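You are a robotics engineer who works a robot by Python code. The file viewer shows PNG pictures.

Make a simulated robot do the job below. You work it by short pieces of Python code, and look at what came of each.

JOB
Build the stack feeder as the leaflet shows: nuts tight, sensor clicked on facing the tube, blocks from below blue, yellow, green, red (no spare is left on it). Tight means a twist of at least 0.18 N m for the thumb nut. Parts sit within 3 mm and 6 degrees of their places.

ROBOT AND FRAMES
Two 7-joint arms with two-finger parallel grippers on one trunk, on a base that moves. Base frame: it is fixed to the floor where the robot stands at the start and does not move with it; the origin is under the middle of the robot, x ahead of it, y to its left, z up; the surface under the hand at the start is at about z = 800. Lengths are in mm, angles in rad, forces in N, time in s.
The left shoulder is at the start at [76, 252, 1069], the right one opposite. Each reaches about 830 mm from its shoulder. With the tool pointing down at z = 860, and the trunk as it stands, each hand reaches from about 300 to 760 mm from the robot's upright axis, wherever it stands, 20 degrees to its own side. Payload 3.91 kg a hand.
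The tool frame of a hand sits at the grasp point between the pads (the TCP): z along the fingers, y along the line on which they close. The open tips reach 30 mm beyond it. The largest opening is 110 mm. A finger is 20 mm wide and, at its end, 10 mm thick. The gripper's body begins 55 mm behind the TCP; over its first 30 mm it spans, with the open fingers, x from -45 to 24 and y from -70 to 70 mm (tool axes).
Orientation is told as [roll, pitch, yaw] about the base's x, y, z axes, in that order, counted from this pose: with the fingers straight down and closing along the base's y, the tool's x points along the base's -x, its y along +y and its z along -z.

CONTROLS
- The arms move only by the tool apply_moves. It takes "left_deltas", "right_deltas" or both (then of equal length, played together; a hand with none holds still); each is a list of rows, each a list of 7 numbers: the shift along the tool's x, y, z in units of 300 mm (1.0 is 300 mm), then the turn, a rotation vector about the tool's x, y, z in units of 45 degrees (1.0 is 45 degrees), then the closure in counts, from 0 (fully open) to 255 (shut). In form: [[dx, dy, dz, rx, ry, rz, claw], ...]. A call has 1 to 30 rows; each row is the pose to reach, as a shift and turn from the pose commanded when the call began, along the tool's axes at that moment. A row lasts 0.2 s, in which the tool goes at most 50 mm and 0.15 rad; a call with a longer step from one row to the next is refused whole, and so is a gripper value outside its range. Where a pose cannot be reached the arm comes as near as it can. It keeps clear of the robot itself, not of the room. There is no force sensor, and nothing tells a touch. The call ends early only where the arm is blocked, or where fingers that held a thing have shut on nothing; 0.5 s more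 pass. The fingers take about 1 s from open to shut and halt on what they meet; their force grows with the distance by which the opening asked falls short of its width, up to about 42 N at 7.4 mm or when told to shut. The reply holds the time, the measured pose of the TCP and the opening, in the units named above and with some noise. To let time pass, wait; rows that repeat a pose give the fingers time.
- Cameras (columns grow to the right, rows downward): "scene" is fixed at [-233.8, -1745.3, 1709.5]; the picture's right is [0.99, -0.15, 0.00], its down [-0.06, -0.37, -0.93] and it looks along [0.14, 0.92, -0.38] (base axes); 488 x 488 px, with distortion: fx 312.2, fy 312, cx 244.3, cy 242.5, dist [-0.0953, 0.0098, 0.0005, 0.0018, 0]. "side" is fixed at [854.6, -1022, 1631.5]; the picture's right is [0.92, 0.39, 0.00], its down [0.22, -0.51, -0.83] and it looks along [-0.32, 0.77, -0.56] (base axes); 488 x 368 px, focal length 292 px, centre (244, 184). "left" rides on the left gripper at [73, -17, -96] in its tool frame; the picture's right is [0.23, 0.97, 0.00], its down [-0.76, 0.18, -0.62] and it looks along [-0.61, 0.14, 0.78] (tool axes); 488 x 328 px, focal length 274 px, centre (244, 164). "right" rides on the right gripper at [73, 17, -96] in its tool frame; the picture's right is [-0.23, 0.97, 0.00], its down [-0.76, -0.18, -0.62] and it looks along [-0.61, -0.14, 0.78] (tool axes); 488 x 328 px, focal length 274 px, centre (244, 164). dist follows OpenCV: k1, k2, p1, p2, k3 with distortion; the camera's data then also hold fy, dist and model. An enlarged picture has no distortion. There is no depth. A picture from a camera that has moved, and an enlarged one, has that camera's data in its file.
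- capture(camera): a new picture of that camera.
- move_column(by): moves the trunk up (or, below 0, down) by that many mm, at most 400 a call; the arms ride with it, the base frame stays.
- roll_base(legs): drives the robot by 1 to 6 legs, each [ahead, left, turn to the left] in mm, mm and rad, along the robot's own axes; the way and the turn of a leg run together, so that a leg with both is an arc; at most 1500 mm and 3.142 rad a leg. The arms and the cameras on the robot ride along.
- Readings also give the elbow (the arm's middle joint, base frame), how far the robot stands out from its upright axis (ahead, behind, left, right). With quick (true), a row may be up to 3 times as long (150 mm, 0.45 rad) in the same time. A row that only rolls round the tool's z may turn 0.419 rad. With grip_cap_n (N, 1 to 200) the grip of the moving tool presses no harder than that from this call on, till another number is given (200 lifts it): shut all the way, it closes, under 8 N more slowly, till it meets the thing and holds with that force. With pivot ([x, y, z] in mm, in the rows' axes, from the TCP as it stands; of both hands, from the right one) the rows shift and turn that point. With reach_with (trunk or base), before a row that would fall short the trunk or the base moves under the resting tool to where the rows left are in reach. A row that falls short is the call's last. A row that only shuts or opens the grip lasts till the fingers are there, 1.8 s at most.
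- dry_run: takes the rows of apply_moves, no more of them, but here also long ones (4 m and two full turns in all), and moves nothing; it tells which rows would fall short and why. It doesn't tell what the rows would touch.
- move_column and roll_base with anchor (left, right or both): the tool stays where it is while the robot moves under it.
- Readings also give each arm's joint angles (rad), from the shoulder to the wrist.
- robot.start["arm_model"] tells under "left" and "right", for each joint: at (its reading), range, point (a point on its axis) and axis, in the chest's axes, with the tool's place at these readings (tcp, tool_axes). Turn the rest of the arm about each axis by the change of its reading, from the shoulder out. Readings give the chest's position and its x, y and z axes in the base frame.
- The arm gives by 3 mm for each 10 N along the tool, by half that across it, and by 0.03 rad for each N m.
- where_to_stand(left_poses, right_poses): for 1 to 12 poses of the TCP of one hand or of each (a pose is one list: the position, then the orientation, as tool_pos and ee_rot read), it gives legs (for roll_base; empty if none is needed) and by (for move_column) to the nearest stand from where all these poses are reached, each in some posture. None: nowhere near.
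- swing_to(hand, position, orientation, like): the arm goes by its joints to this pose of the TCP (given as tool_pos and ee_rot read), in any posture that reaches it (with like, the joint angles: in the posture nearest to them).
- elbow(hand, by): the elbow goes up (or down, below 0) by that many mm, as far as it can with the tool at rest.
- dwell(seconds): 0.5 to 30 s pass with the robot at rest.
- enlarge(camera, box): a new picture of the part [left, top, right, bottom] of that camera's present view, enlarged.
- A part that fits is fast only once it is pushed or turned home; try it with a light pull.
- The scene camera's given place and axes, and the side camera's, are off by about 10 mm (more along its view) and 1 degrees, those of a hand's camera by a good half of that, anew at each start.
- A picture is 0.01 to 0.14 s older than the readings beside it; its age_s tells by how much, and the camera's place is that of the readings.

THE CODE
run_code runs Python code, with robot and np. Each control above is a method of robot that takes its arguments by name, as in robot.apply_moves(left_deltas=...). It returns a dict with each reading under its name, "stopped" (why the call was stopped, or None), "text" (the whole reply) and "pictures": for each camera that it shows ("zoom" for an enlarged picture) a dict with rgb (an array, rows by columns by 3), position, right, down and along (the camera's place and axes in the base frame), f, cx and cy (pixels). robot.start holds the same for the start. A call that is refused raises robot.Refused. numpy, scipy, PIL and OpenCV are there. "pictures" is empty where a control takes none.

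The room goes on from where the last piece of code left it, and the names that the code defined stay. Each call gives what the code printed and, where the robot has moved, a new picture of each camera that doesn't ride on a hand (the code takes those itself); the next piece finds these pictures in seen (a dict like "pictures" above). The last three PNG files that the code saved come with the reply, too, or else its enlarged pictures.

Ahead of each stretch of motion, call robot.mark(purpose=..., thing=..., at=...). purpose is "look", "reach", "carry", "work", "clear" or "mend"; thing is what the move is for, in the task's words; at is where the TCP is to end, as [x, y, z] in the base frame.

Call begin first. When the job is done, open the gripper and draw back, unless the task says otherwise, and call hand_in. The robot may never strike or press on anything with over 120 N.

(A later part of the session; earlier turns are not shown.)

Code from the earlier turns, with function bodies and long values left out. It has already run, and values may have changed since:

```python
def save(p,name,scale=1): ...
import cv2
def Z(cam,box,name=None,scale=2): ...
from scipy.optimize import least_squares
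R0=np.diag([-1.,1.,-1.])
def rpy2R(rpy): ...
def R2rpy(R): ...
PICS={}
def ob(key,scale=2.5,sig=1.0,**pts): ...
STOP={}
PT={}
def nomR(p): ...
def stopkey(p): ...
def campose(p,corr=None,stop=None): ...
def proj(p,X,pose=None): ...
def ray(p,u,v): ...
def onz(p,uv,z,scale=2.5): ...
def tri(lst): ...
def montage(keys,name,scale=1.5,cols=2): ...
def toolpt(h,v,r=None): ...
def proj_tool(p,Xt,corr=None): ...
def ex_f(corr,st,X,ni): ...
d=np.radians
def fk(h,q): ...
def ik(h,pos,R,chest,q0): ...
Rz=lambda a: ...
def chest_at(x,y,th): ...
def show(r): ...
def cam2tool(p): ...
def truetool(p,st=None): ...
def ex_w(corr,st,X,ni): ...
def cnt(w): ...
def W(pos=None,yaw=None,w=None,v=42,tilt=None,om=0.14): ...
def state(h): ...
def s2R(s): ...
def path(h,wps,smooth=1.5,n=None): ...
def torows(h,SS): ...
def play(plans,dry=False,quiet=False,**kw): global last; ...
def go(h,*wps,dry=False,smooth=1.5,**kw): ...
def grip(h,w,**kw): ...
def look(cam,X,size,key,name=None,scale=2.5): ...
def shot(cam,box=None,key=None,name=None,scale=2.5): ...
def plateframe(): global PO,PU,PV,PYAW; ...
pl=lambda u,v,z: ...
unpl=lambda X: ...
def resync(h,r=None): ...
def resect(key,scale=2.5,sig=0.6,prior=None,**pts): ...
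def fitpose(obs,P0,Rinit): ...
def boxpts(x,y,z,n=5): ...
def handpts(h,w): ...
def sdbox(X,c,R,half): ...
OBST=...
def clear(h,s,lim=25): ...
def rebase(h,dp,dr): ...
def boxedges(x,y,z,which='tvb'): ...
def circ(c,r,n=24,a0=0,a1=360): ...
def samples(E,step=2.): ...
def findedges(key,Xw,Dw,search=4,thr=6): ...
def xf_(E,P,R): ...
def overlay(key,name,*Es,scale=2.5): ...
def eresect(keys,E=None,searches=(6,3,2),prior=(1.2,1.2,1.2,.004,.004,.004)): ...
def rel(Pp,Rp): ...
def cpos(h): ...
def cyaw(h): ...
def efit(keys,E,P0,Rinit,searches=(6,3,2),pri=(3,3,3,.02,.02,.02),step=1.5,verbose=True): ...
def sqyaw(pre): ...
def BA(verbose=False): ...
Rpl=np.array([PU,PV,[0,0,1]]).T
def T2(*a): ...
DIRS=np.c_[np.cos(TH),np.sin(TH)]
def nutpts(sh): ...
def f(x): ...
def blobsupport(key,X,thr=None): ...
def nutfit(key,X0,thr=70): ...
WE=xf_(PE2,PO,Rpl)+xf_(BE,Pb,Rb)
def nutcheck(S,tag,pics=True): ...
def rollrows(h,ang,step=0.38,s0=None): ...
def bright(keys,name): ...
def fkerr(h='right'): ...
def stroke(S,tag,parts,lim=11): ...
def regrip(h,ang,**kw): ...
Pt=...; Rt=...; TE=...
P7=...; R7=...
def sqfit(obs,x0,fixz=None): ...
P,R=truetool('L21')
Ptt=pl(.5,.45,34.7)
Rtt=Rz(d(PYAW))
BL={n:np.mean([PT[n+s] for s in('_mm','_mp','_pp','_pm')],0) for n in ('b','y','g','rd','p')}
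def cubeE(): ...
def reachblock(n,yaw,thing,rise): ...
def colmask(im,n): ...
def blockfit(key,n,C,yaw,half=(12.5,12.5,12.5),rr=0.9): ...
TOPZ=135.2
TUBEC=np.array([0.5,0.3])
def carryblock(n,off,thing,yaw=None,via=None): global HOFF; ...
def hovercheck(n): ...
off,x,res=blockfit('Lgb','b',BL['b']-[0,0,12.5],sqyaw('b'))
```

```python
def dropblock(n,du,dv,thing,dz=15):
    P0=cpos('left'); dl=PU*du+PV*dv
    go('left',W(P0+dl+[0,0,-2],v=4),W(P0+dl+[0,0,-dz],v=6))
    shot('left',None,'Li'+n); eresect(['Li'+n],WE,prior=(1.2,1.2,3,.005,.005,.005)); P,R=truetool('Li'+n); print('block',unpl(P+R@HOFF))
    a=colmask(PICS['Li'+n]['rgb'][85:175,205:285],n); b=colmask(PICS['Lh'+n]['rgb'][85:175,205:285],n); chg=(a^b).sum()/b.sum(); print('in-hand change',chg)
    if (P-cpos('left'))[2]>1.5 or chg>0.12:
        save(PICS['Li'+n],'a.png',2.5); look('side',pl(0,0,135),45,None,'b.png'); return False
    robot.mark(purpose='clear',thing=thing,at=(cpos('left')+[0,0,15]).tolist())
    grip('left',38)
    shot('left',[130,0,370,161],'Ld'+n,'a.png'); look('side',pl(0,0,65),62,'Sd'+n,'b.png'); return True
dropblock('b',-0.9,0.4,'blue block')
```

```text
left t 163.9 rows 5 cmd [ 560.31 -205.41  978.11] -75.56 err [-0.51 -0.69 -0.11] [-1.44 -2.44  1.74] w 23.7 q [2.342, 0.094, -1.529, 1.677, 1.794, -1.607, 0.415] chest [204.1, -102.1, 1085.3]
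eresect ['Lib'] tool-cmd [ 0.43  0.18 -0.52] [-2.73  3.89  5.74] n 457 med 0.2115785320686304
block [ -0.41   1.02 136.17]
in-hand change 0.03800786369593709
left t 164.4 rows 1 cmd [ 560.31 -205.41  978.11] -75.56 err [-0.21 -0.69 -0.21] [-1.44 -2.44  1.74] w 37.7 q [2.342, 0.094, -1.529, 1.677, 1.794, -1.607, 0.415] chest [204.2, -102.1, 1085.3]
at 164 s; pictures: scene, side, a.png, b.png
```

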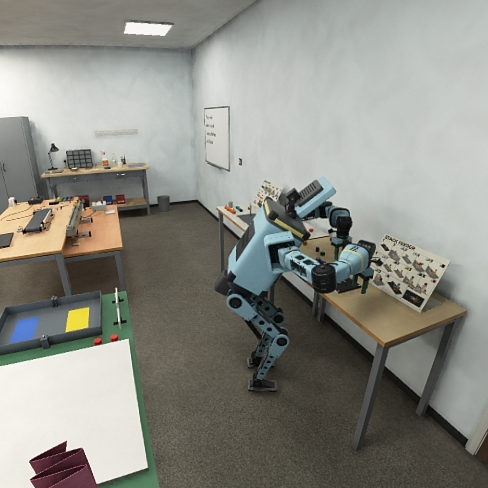

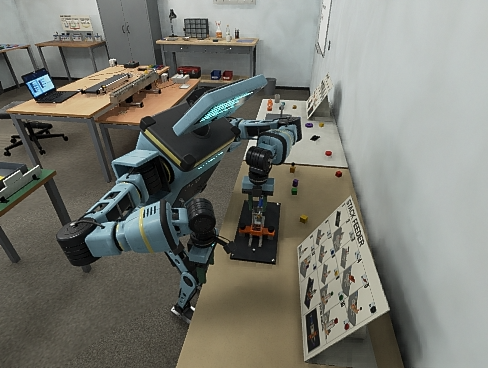

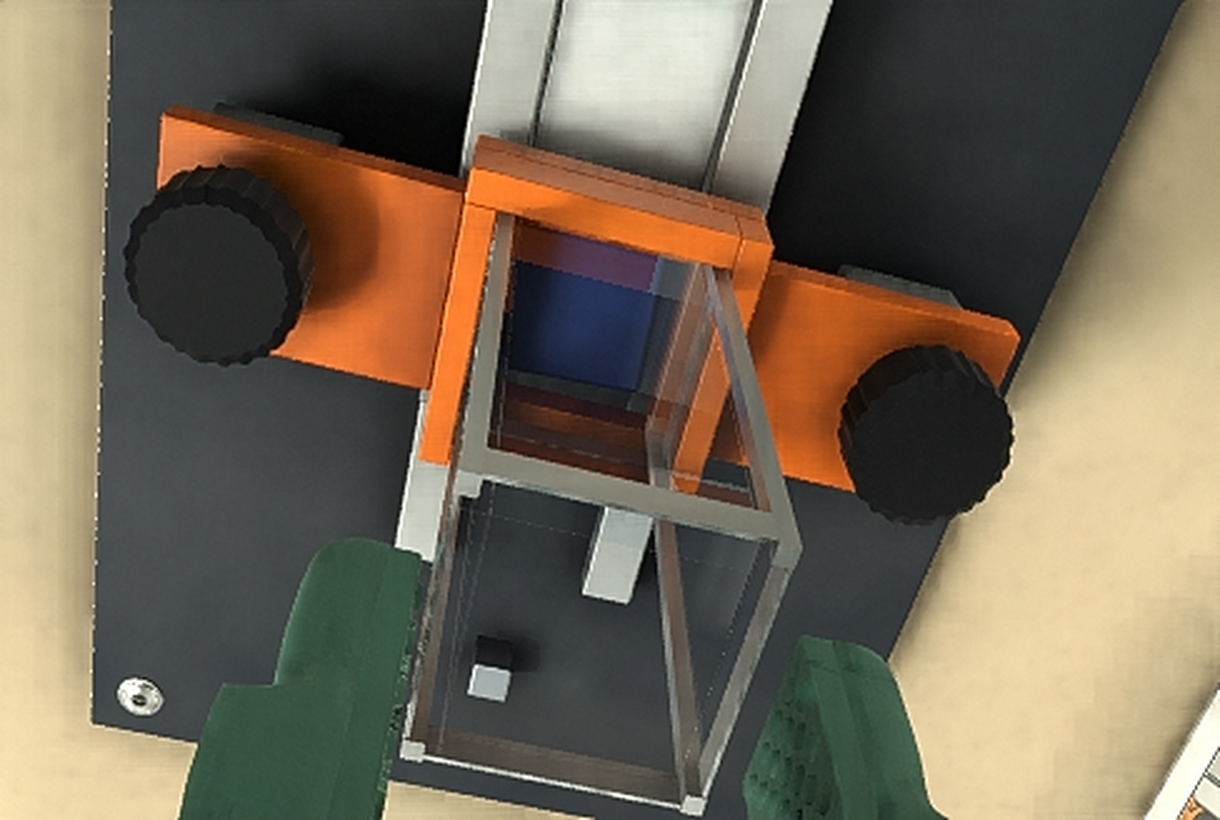

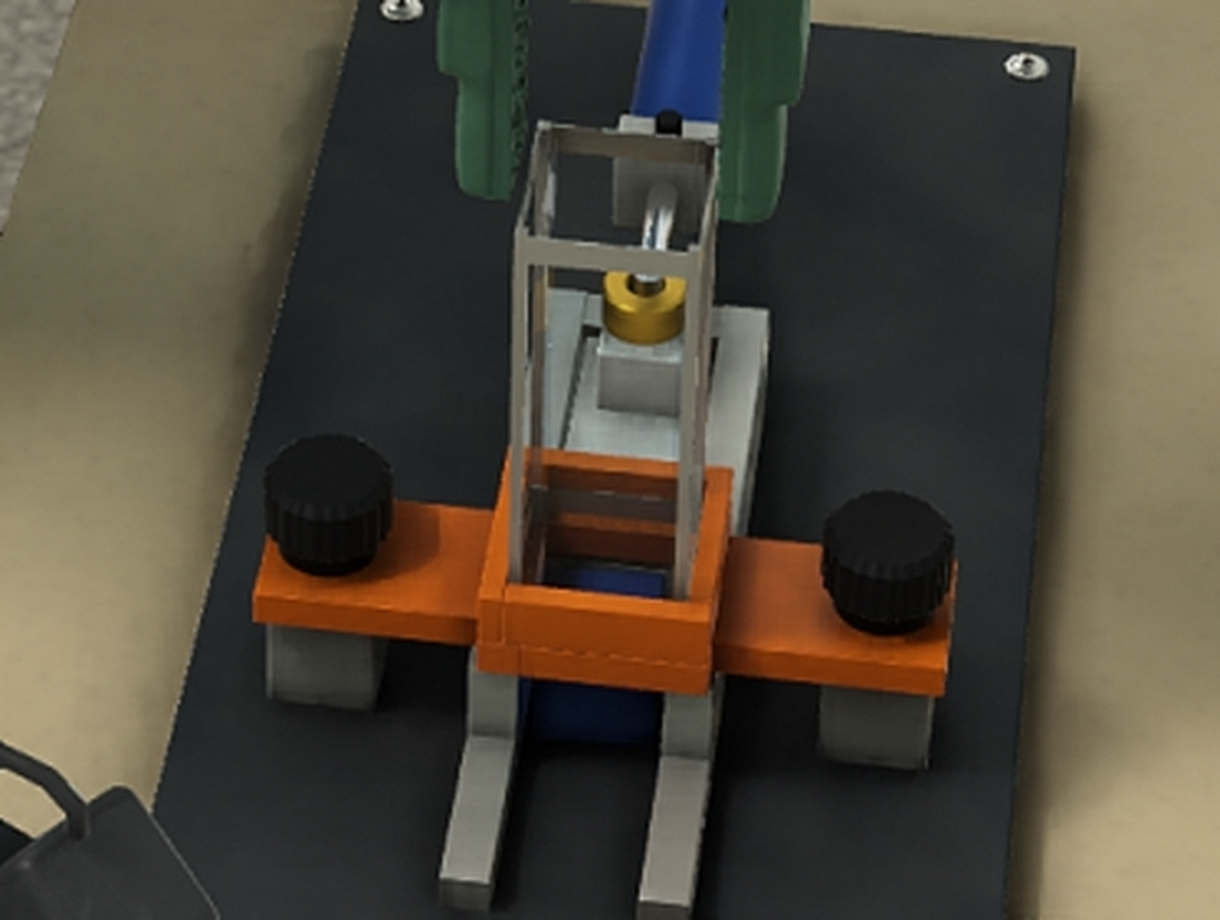

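```python
print([unpl(onz('Sdb',q,PO[2]+24.7)) for q in((558,567),(667,573))],[unpl(onz('Sdb',q,PO[2])) for q in((534,738),(655,745))],[unpl(onz('Ldb',q,PO[2]+24.7)) for q in((505,369),(637,391))])
yy=sqyaw('y')-90
reachblock('y',yy,'yellow block',14)
off,x,res=blockfit('Lgy','y',BL['y']-[0,0,12.5],yy)
assert res<1.2 and np.abs(off[:2]).max()<3
q=carryblock('y',off,'yellow block')
```

```text
[array([-11.85, -10.72,  24.7 ]), array([-13.47,  11.33,  24.7 ])] [array([ 12.17, -12.11,  -0.  ]), array([10.42, 12.24,  0.  ])] [array([ 12.9 , -11.03,  24.7 ]), array([11.2 , 11.97, 24.7 ])]
[ 561.17 -204.38  983.77] [('fing', 'tube', 7.4)]
[ 573.32 -189.8   991.31] [('fing', 'tube', 14.9)]
[ 596.67 -161.79  990.32] [('fing', 'tube', 16.6)]
12 rows; dry: every row is in reach
left t 167.3 rows 12 cmd [708.17 -27.99 842.14] -107.48 err [ 0.83 -2.01  1.06] [-3.72 -5.12 -2.19] w 42.0 q [2.08, 0.545, -1.641, 1.621, 1.531, -1.477, -0.656] chest [204.5, -101.9, 1085.3]
blockfit [-0.12  1.94  0.43  2.03] res 0.57 in tool [ 1.82 -0.7  30.5 ]
left t 168.4 rows 1 cmd [708.17 -27.99 842.14] -107.48 err [ 0.93 -2.11  0.96] [-3.72 -5.12 -2.19] w 23.8 q [2.08, 0.545, -1.641, 1.621, 1.531, -1.477, -0.656] chest [204.6, -101.9, 1085.3]
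12 rows; dry: every row is in reach
left t 171.2 rows 12 cmd [ 560.28 -206.92  993.11] -75.56 err [-1.18 -1.78 -1.01] [ 2.68 -2.41 -1.26] w 23.8 q [2.367, 0.087, -1.515, 1.658, 1.82, -1.628, 0.407] chest [204.7, -101.9, 1084.8]
eresect ['Lhy'] tool-cmd [-0.01  0.47 -1.71] [-0.89  2.54  3.48] n 442 med 0.2090876461110527
block centre [  0.05   0.32 149.99] gap 2.2932633617118086
at 171 s; pictures: scene, side, a.png, b.png
```

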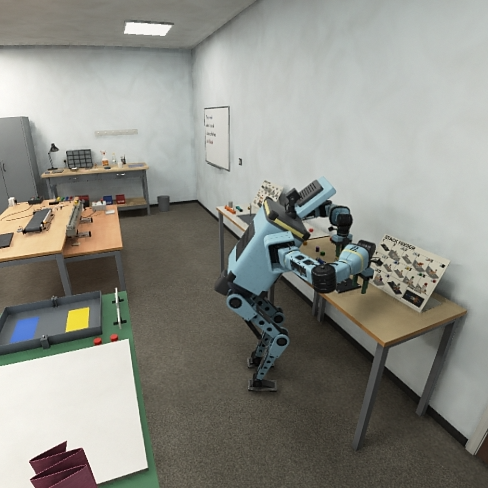

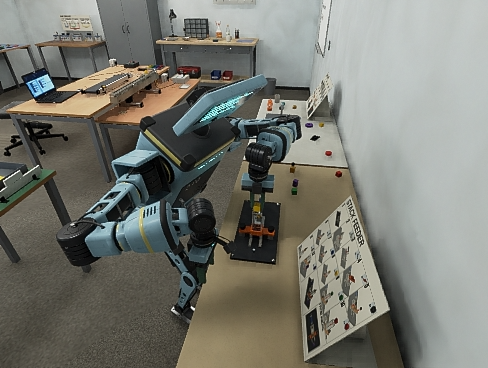

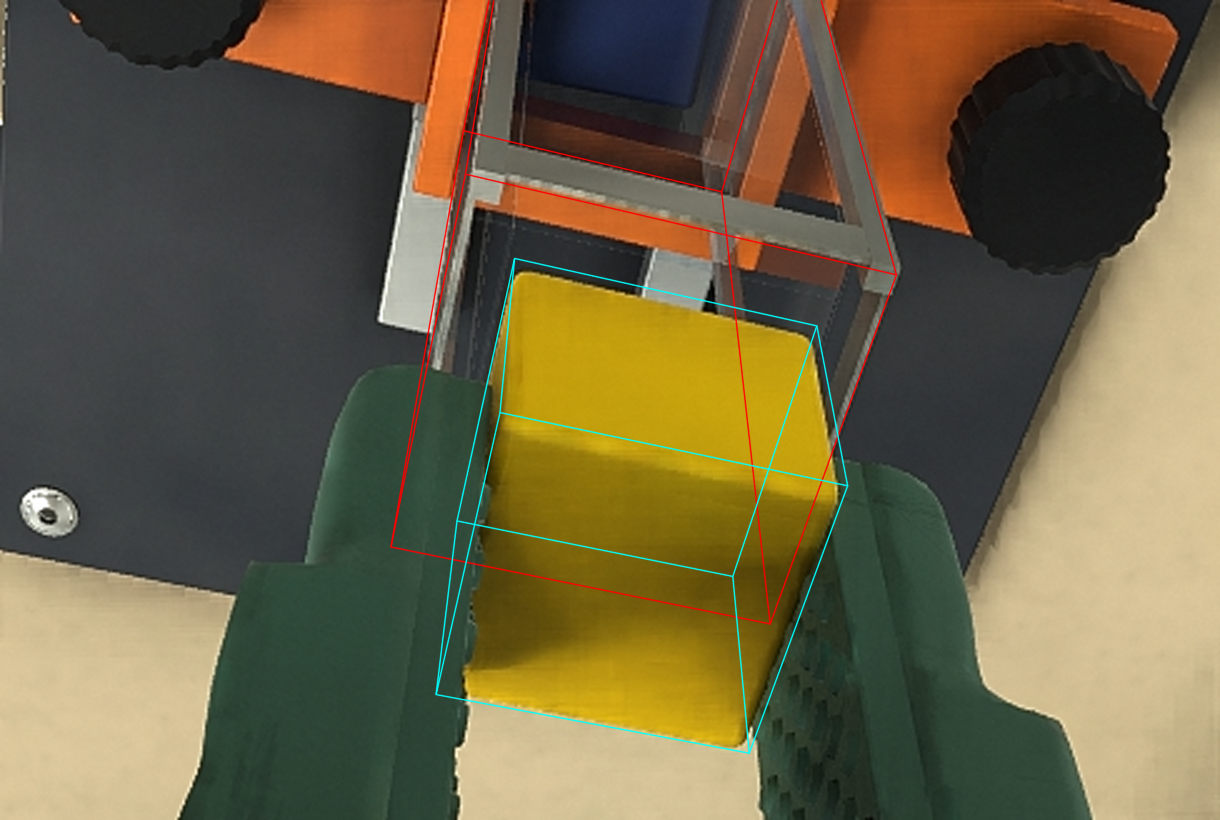

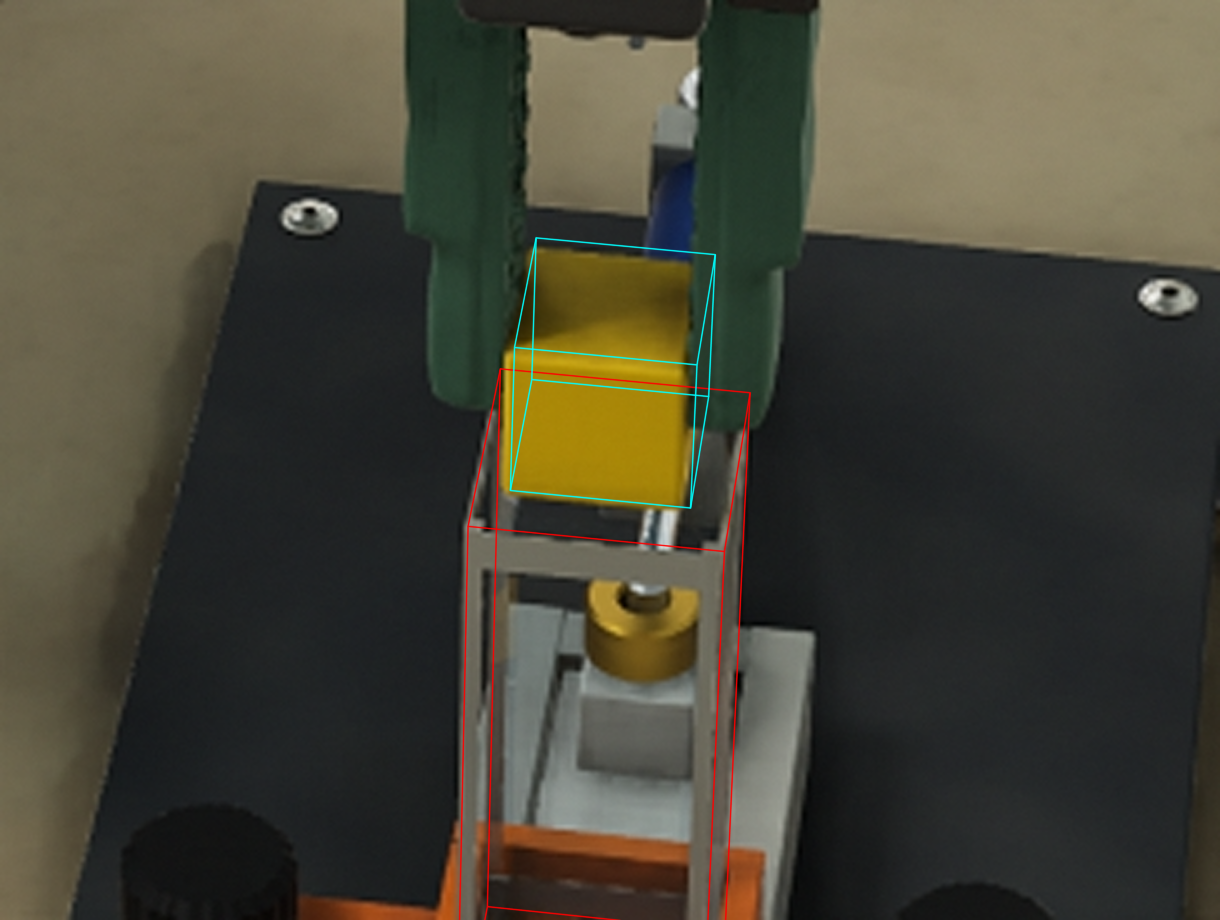

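```python
ok=dropblock('y',-0.2,0.6,'yellow block',dz=13.7)
```

```text
left t 172.3 rows 4 cmd [ 560.82 -206.57  979.41] -75.56 err [-0.92 -2.03 -1.01] [ 2.68 -2.41 -1.26] w 23.8 q [2.344, 0.087, -1.529, 1.669, 1.798, -1.611, 0.412] chest [204.7, -101.9, 1084.8]
eresect ['Liy'] tool-cmd [ 0.18 -0.04 -1.54] [0.58 3.6  4.26] n 452 med 0.21476036474395346
block [  0.34   0.95 136.46]
in-hand change 0.04196038939241356
left t 172.9 rows 1 cmd [ 560.82 -206.57  979.41] -75.56 err [-0.92 -2.13 -1.01] [ 2.68 -2.41 -1.26] w 37.9 q [2.344, 0.087, -1.531, 1.669, 1.798, -1.611, 0.412] chest [204.7, -101.9, 1084.8]
at 173 s; pictures: scene, side, a.png, b.png
```

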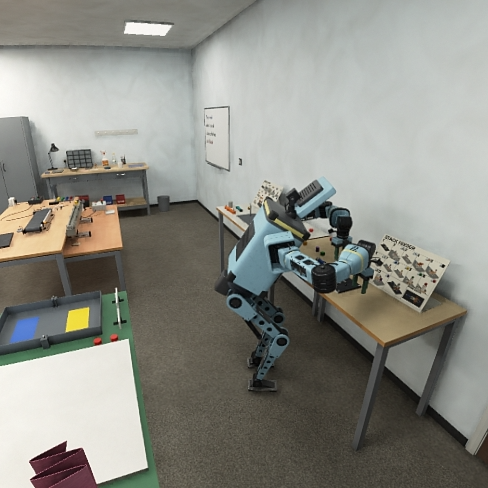

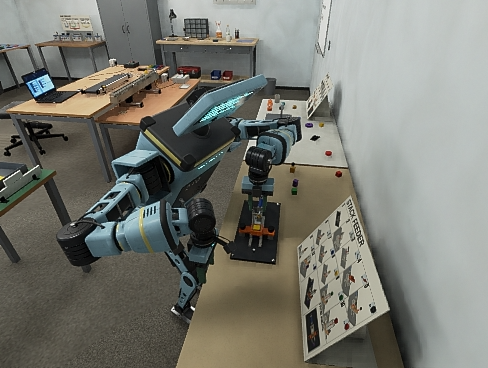

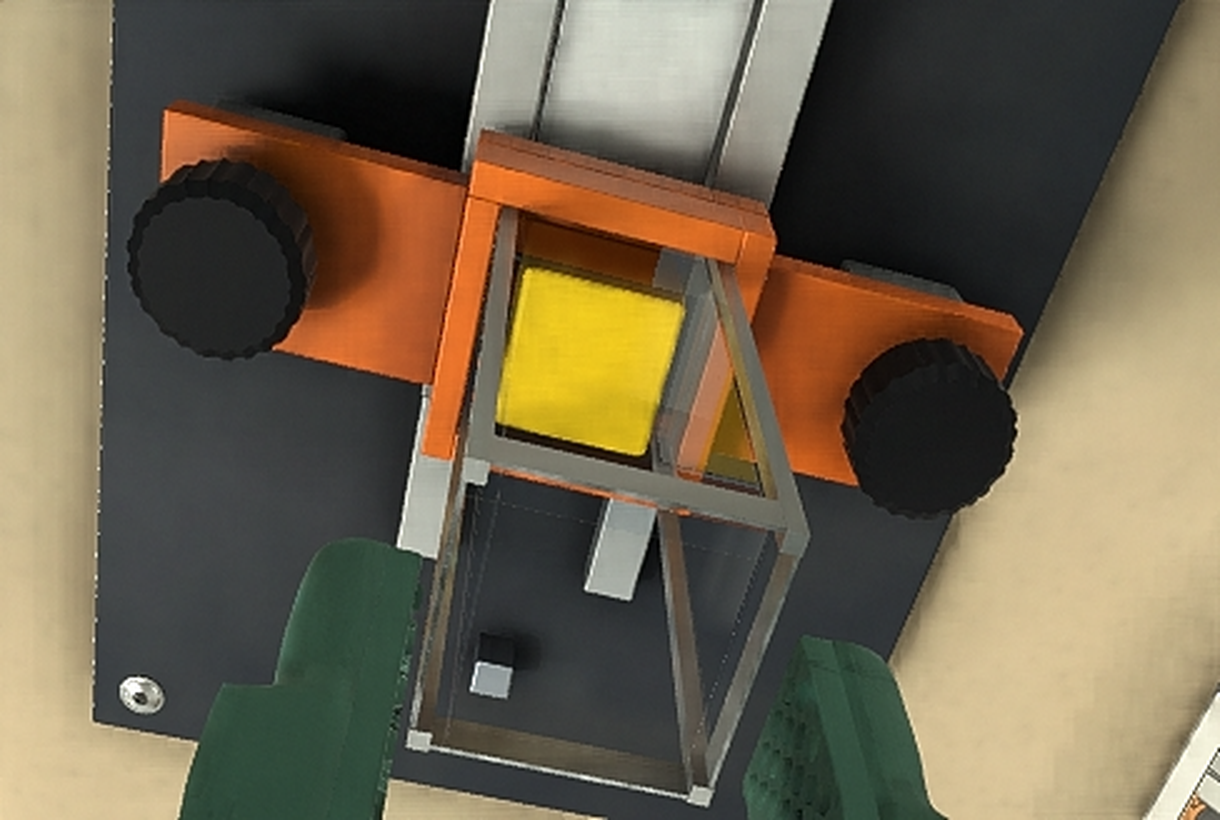

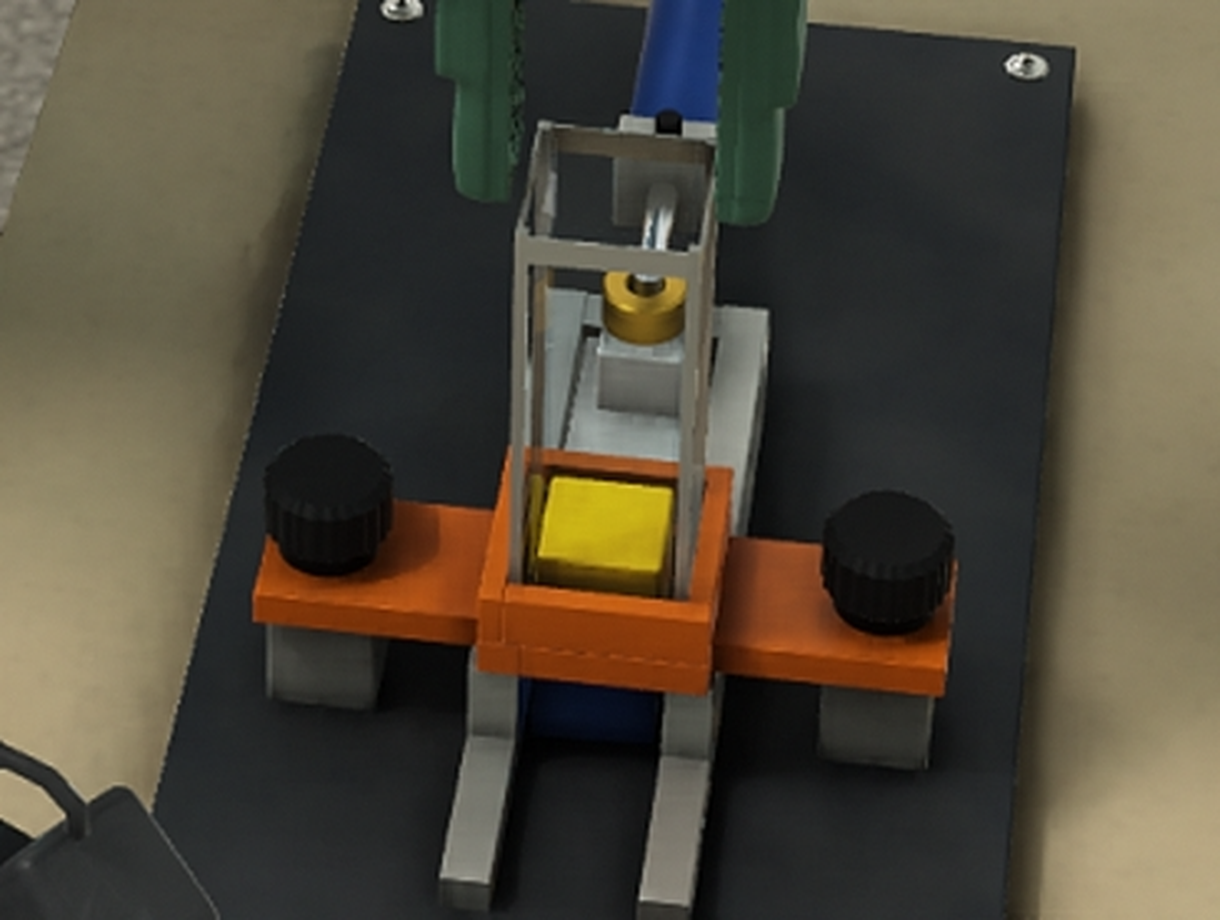

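```python
print(BL, cpos('left') if True else 0)
```

```text
{'b': array([849.12,  58.29, 824.12]), 'y': array([708.17, -27.99, 824.14]), 'g': array([617.19, 156.32, 824.12]), 'rd': array([793.26, 407.94, 824.11]), 'p': array([604.59, 224.29, 833.36])} [ 560.82 -206.57  979.41]
at 173 s; pictures: none, as the robot has not moved
```

```python
yy=sqyaw('g')-90; print(yy); reachblock('g',yy,'green block',14)
off,x,res=blockfit('Lgg','g',BL['g']-[0,0,12.5],yy)
```

```text
-68.60079866467214
[ 561.04 -205.1   985.24] [('fing', 'tube', 8.8)]
[ 564.12 -185.3   992.77] [('fing', 'tube', 16.4)]
15 rows; dry: every row is in reach
left t 176.4 rows 15 cmd [617.19 156.32 842.12] -68.6 err [-1.29  0.18 -0.42] [-4.3  -2.75 -4.69] w 41.0 q [2.068, 1.175, -1.658, 2.135, 1.482, -1.463, -0.093] chest [204.8, -102.6, 1087.1]
blockfit [0.33 0.58 0.25 1.49] res 0.53 in tool [ 0.41  0.52 30.5 ]
at 176 s; pictures: scene, side, a.png
```

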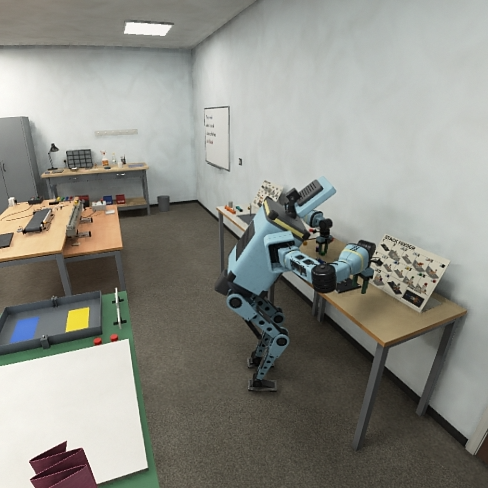

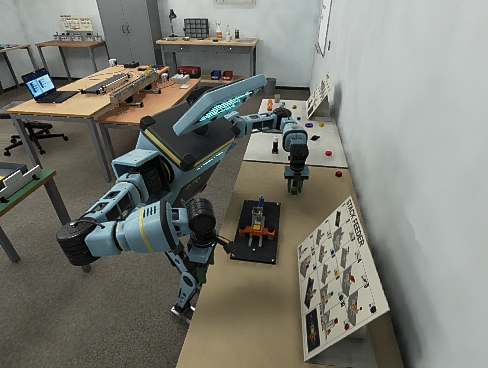

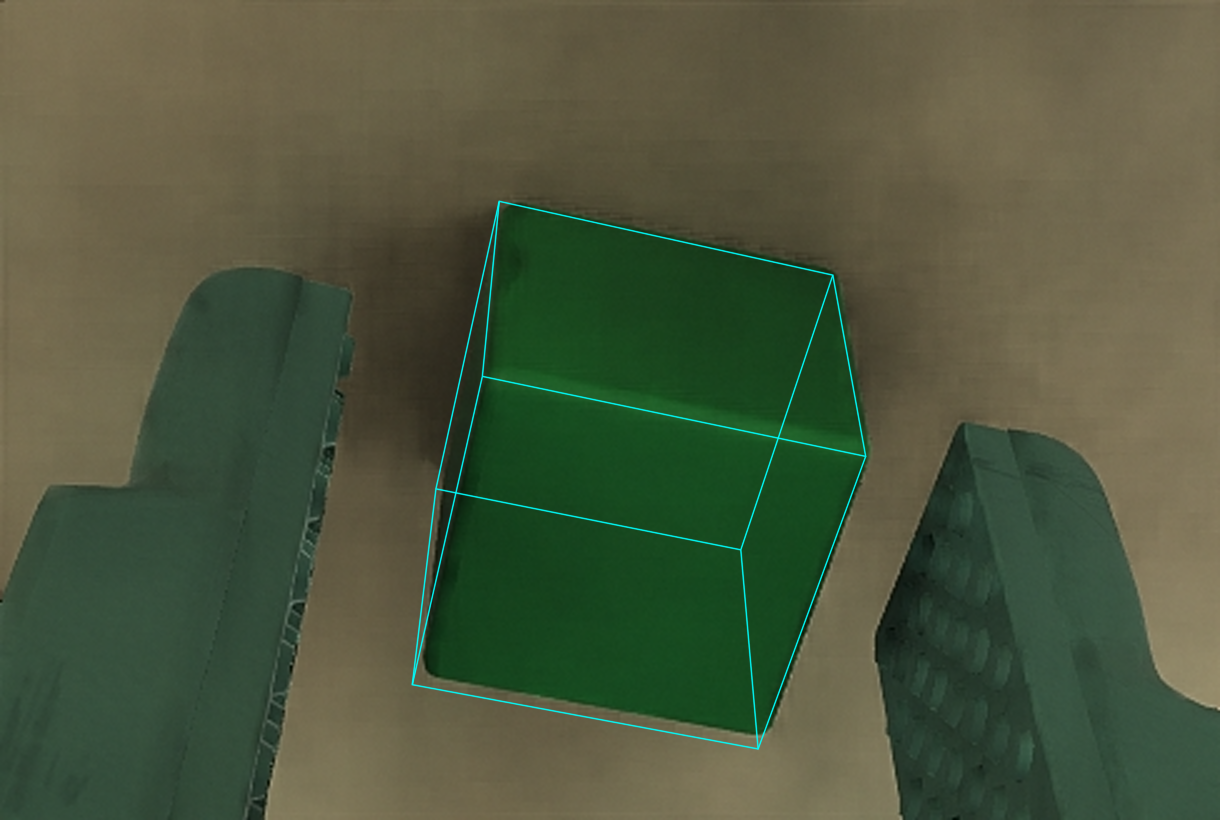

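```python
shot('left',None,'Lgg_full')
q=carryblock('g',off,'green block'); print(q)
```

```text
left t 177.4 rows 1 cmd [617.19 156.32 842.12] -68.6 err [-1.39  0.18 -0.52] [-4.3  -2.75 -4.69] w 23.7 q [2.068, 1.175, -1.66, 2.135, 1.48, -1.463, -0.093] chest [204.8, -102.6, 1087.1]
16 rows; dry: every row is in reach
left t 180.9 rows 16 cmd [ 559.93 -205.56  993.11] -75.56 err [-1.43 -0.64  0.59] [ 1.49 -5.81 -1.26] w 23.7 q [2.379, 0.091, -1.525, 1.663, 1.829, -1.616, 0.407] chest [205.0, -100.9, 1084.3]
eresect ['Lhg'] tool-cmd [ 0.28 -0.04 -0.77] [-1.08 -0.12  3.99] n 429 med 0.19042095554024677
block centre [  0.64   0.56 150.93] gap 3.229514073878761
[  0.64   0.56 150.93]
at 181 s; pictures: scene, side, a.png, b.png
```

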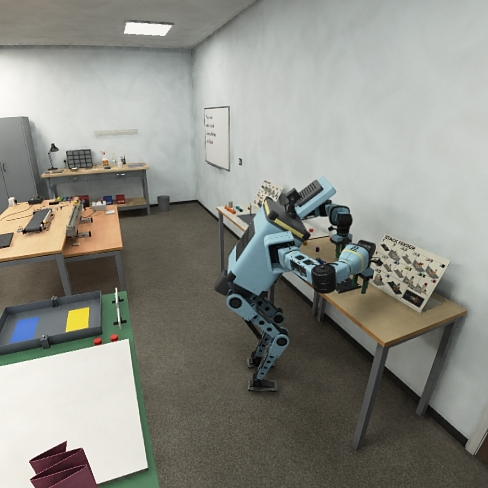

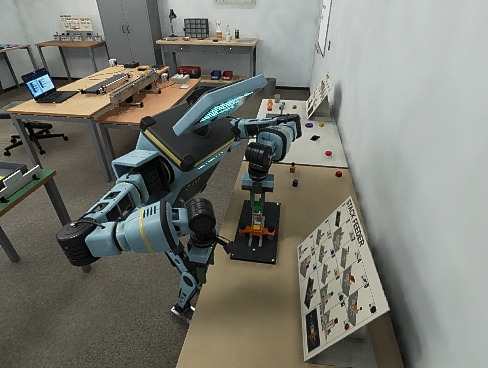

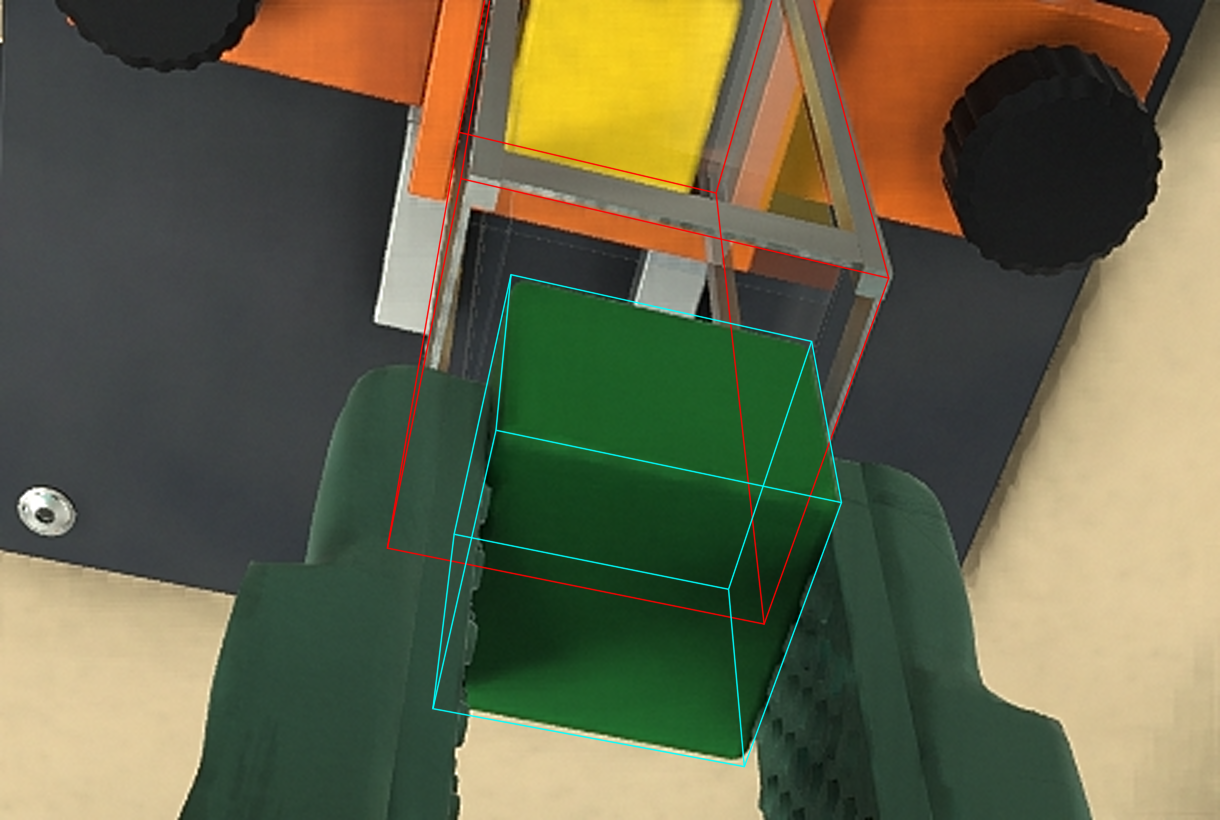

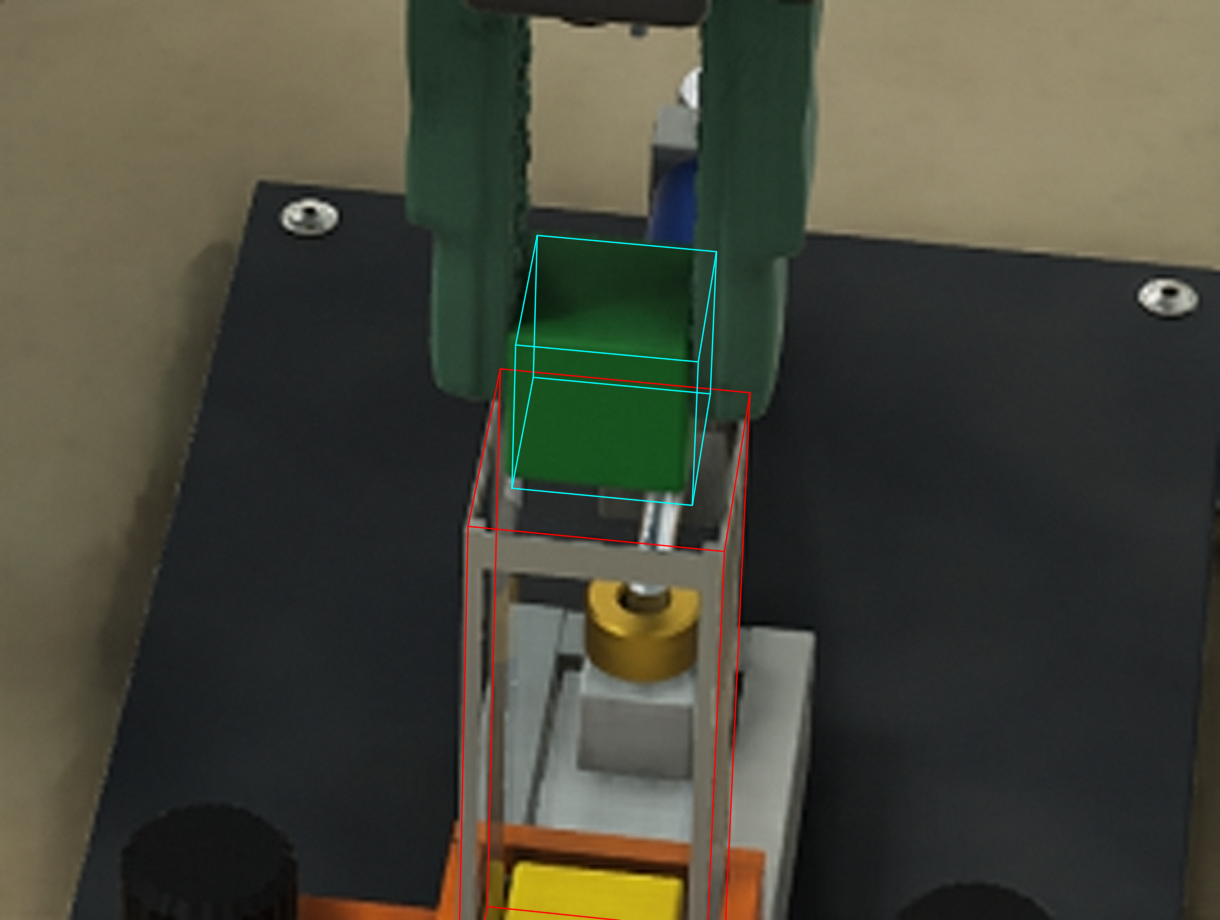

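```python
print(dropblock('g',-0.4,0.3,'green block',dz=3.2+11.3))
```

```text
left t 182.2 rows 5 cmd [ 560.13 -205.1   978.61] -75.56 err [-0.83 -0.8   0.39] [ 1.5  -5.81  0.74] w 23.7 q [2.356, 0.098, -1.541, 1.681, 1.805, -1.599, 0.414] chest [204.9, -100.9, 1084.3]
eresect ['Lig'] tool-cmd [ 0.3   0.81 -0.37] [-0.44 -0.47  4.32] n 450 med 0.2221097626121535
block [ -0.59   1.1  136.83]
in-hand change 0.09273624823695345
left t 182.8 rows 1 cmd [ 560.13 -205.1   978.61] -75.56 err [-0.93 -0.8   0.29] [-0.44 -6.31  0.75] w 37.9 q [2.356, 0.098, -1.541, 1.681, 1.805, -1.599, 0.414] chest [205.0, -100.9, 1084.3]
True
at 183 s; pictures: scene, side, a.png, b.png
```

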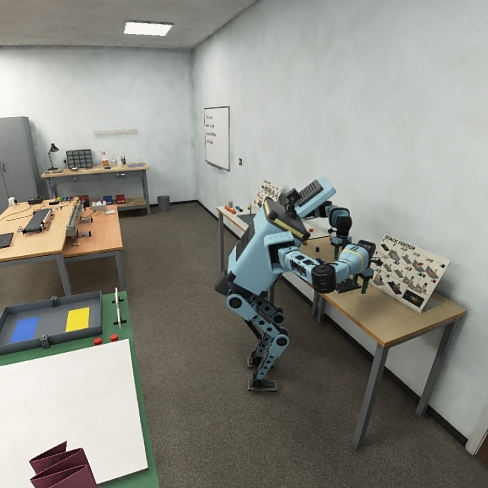

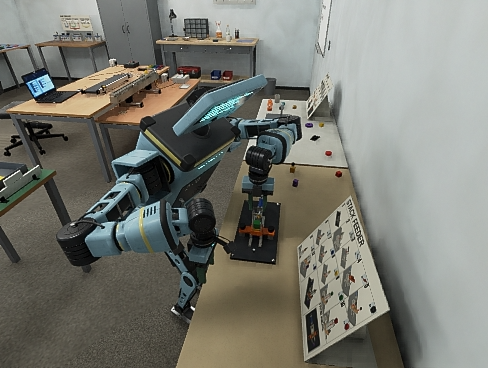

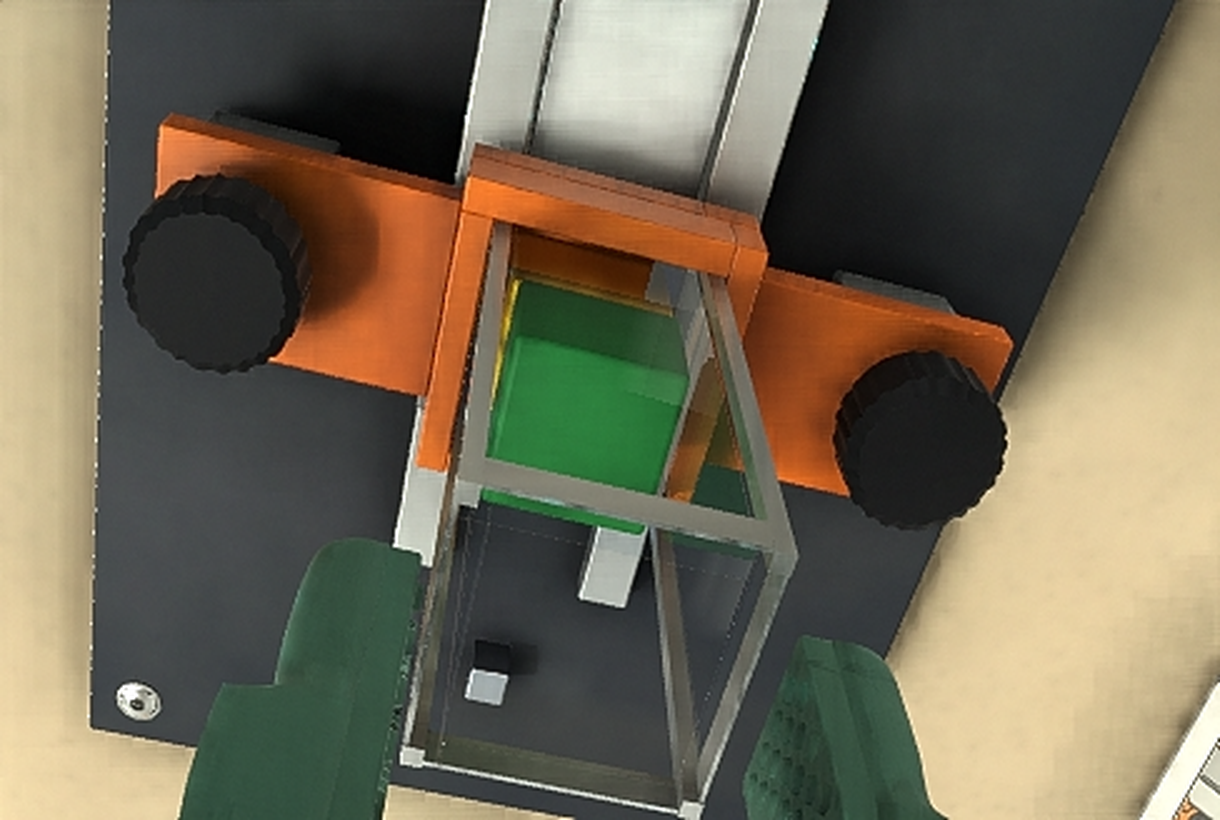

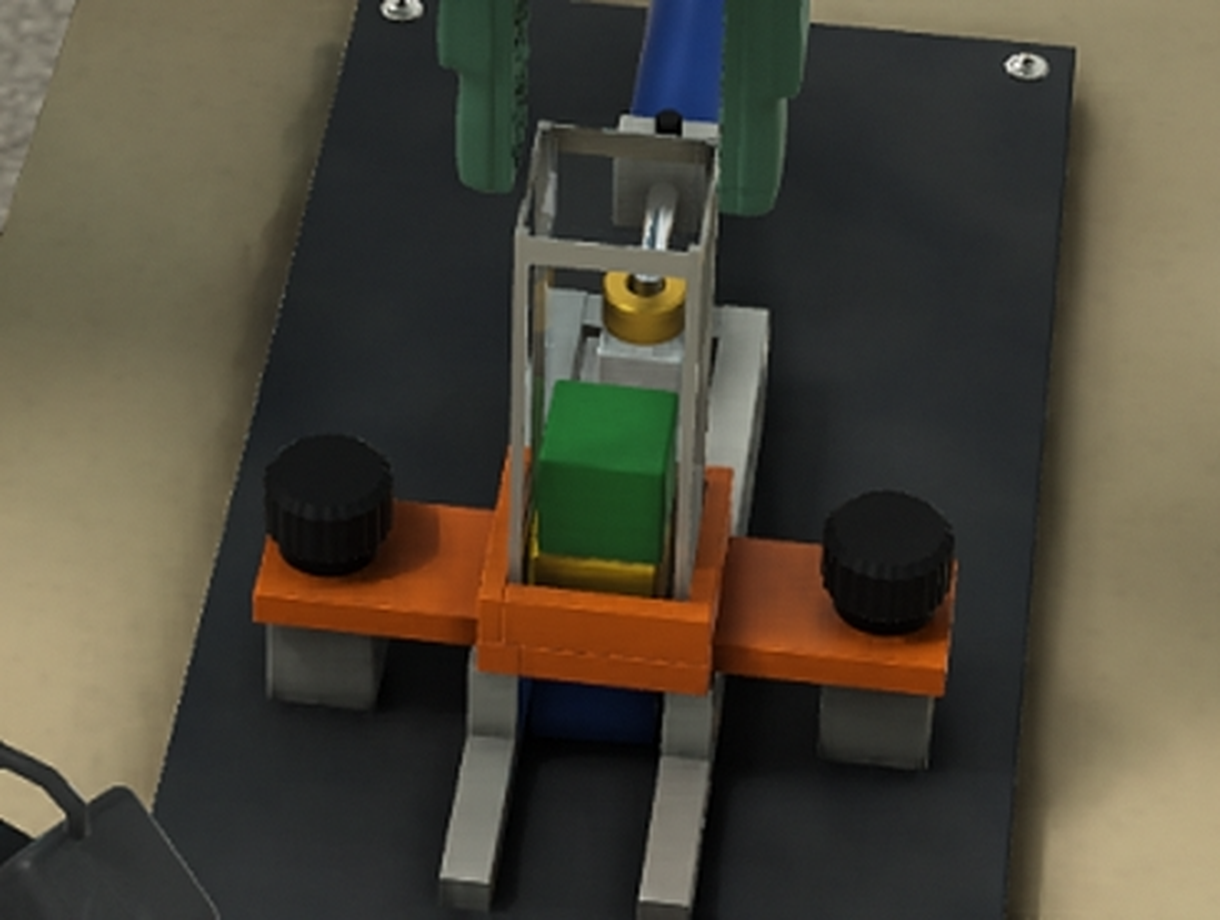

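```python
print({k:(v[0],v[2]) for k,v in OBST.items()})
look('side',cpos('left')+[0,0,100],110,'Sh1','a.png'); look('scene',cpos('left')+[0,0,100],70,'Ch1','b.png'); look('side',BL['rd']+[-90,-60,0],110,'Sr1','c.png')
for yaw in (-43,46.3):
    print(yaw, clear('left',np.r_[BL['rd']+[0,0,18],state('left')[3:6]*0+[yaw,0,0],42],40), state('left'))
```

```text
{'table': (array([600.  ,   0.  , 700.45]), array([900, 900, 100])), 'plate': (array([ 545.75, -151.54,  806.15]), array([179. ,  84.5,   5. ])), 'U': (array([ 550.24, -168.97,  824.15]), array([59. , 24.5, 13.4])), 'studf': (array([ 613.22, -190.95,  835.15]), array([12, 12, 24])), 'studn': (array([ 505.73, -218.65,  835.15]), array([12, 12, 24])), 'post': (array([508.57,  -7.25, 838.15]), array([ 9,  9, 27])), 'leaf': (array([ 856.02, -371.92,  934.25]), array([209.12, 149.  ,   2.  ])), 'yellow': (array([708, -28, 812]), array([16. , 16. , 12.5])), 'blue': (array([849,  59, 812]), array([17. , 17. , 12.5])), 'green': (array([617, 156, 812]), array([16. , 16. , 12.5])), 'tube': (array([ 559.98, -205.12,  895.91]), array([17.6, 17.6, 50.5])), 'sensor': (array([604, 224, 817]), array([14, 16, 17])), 'wall': (array([1101.72,  -65.09,  810.91]), array([2000,  100, 1000]))}
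-43 [('fing', 'table', 11.7), ('body', 'wall', 22.8), ('box', 'wall', 33.9), ('wrist', 'wall', 22.8)] [ 560.13 -205.1   978.61   -1.32    0.      0.     38.  ]
46.3 [('fing', 'table', 11.7), ('body', 'wall', 16.5), ('cam', 'wall', 1.5), ('wrist', 'wall', 23.0)] [ 560.13 -205.1   978.61   -1.32    0.      0.     38.  ]
at 183 s; pictures: a.png, b.png, c.png
```

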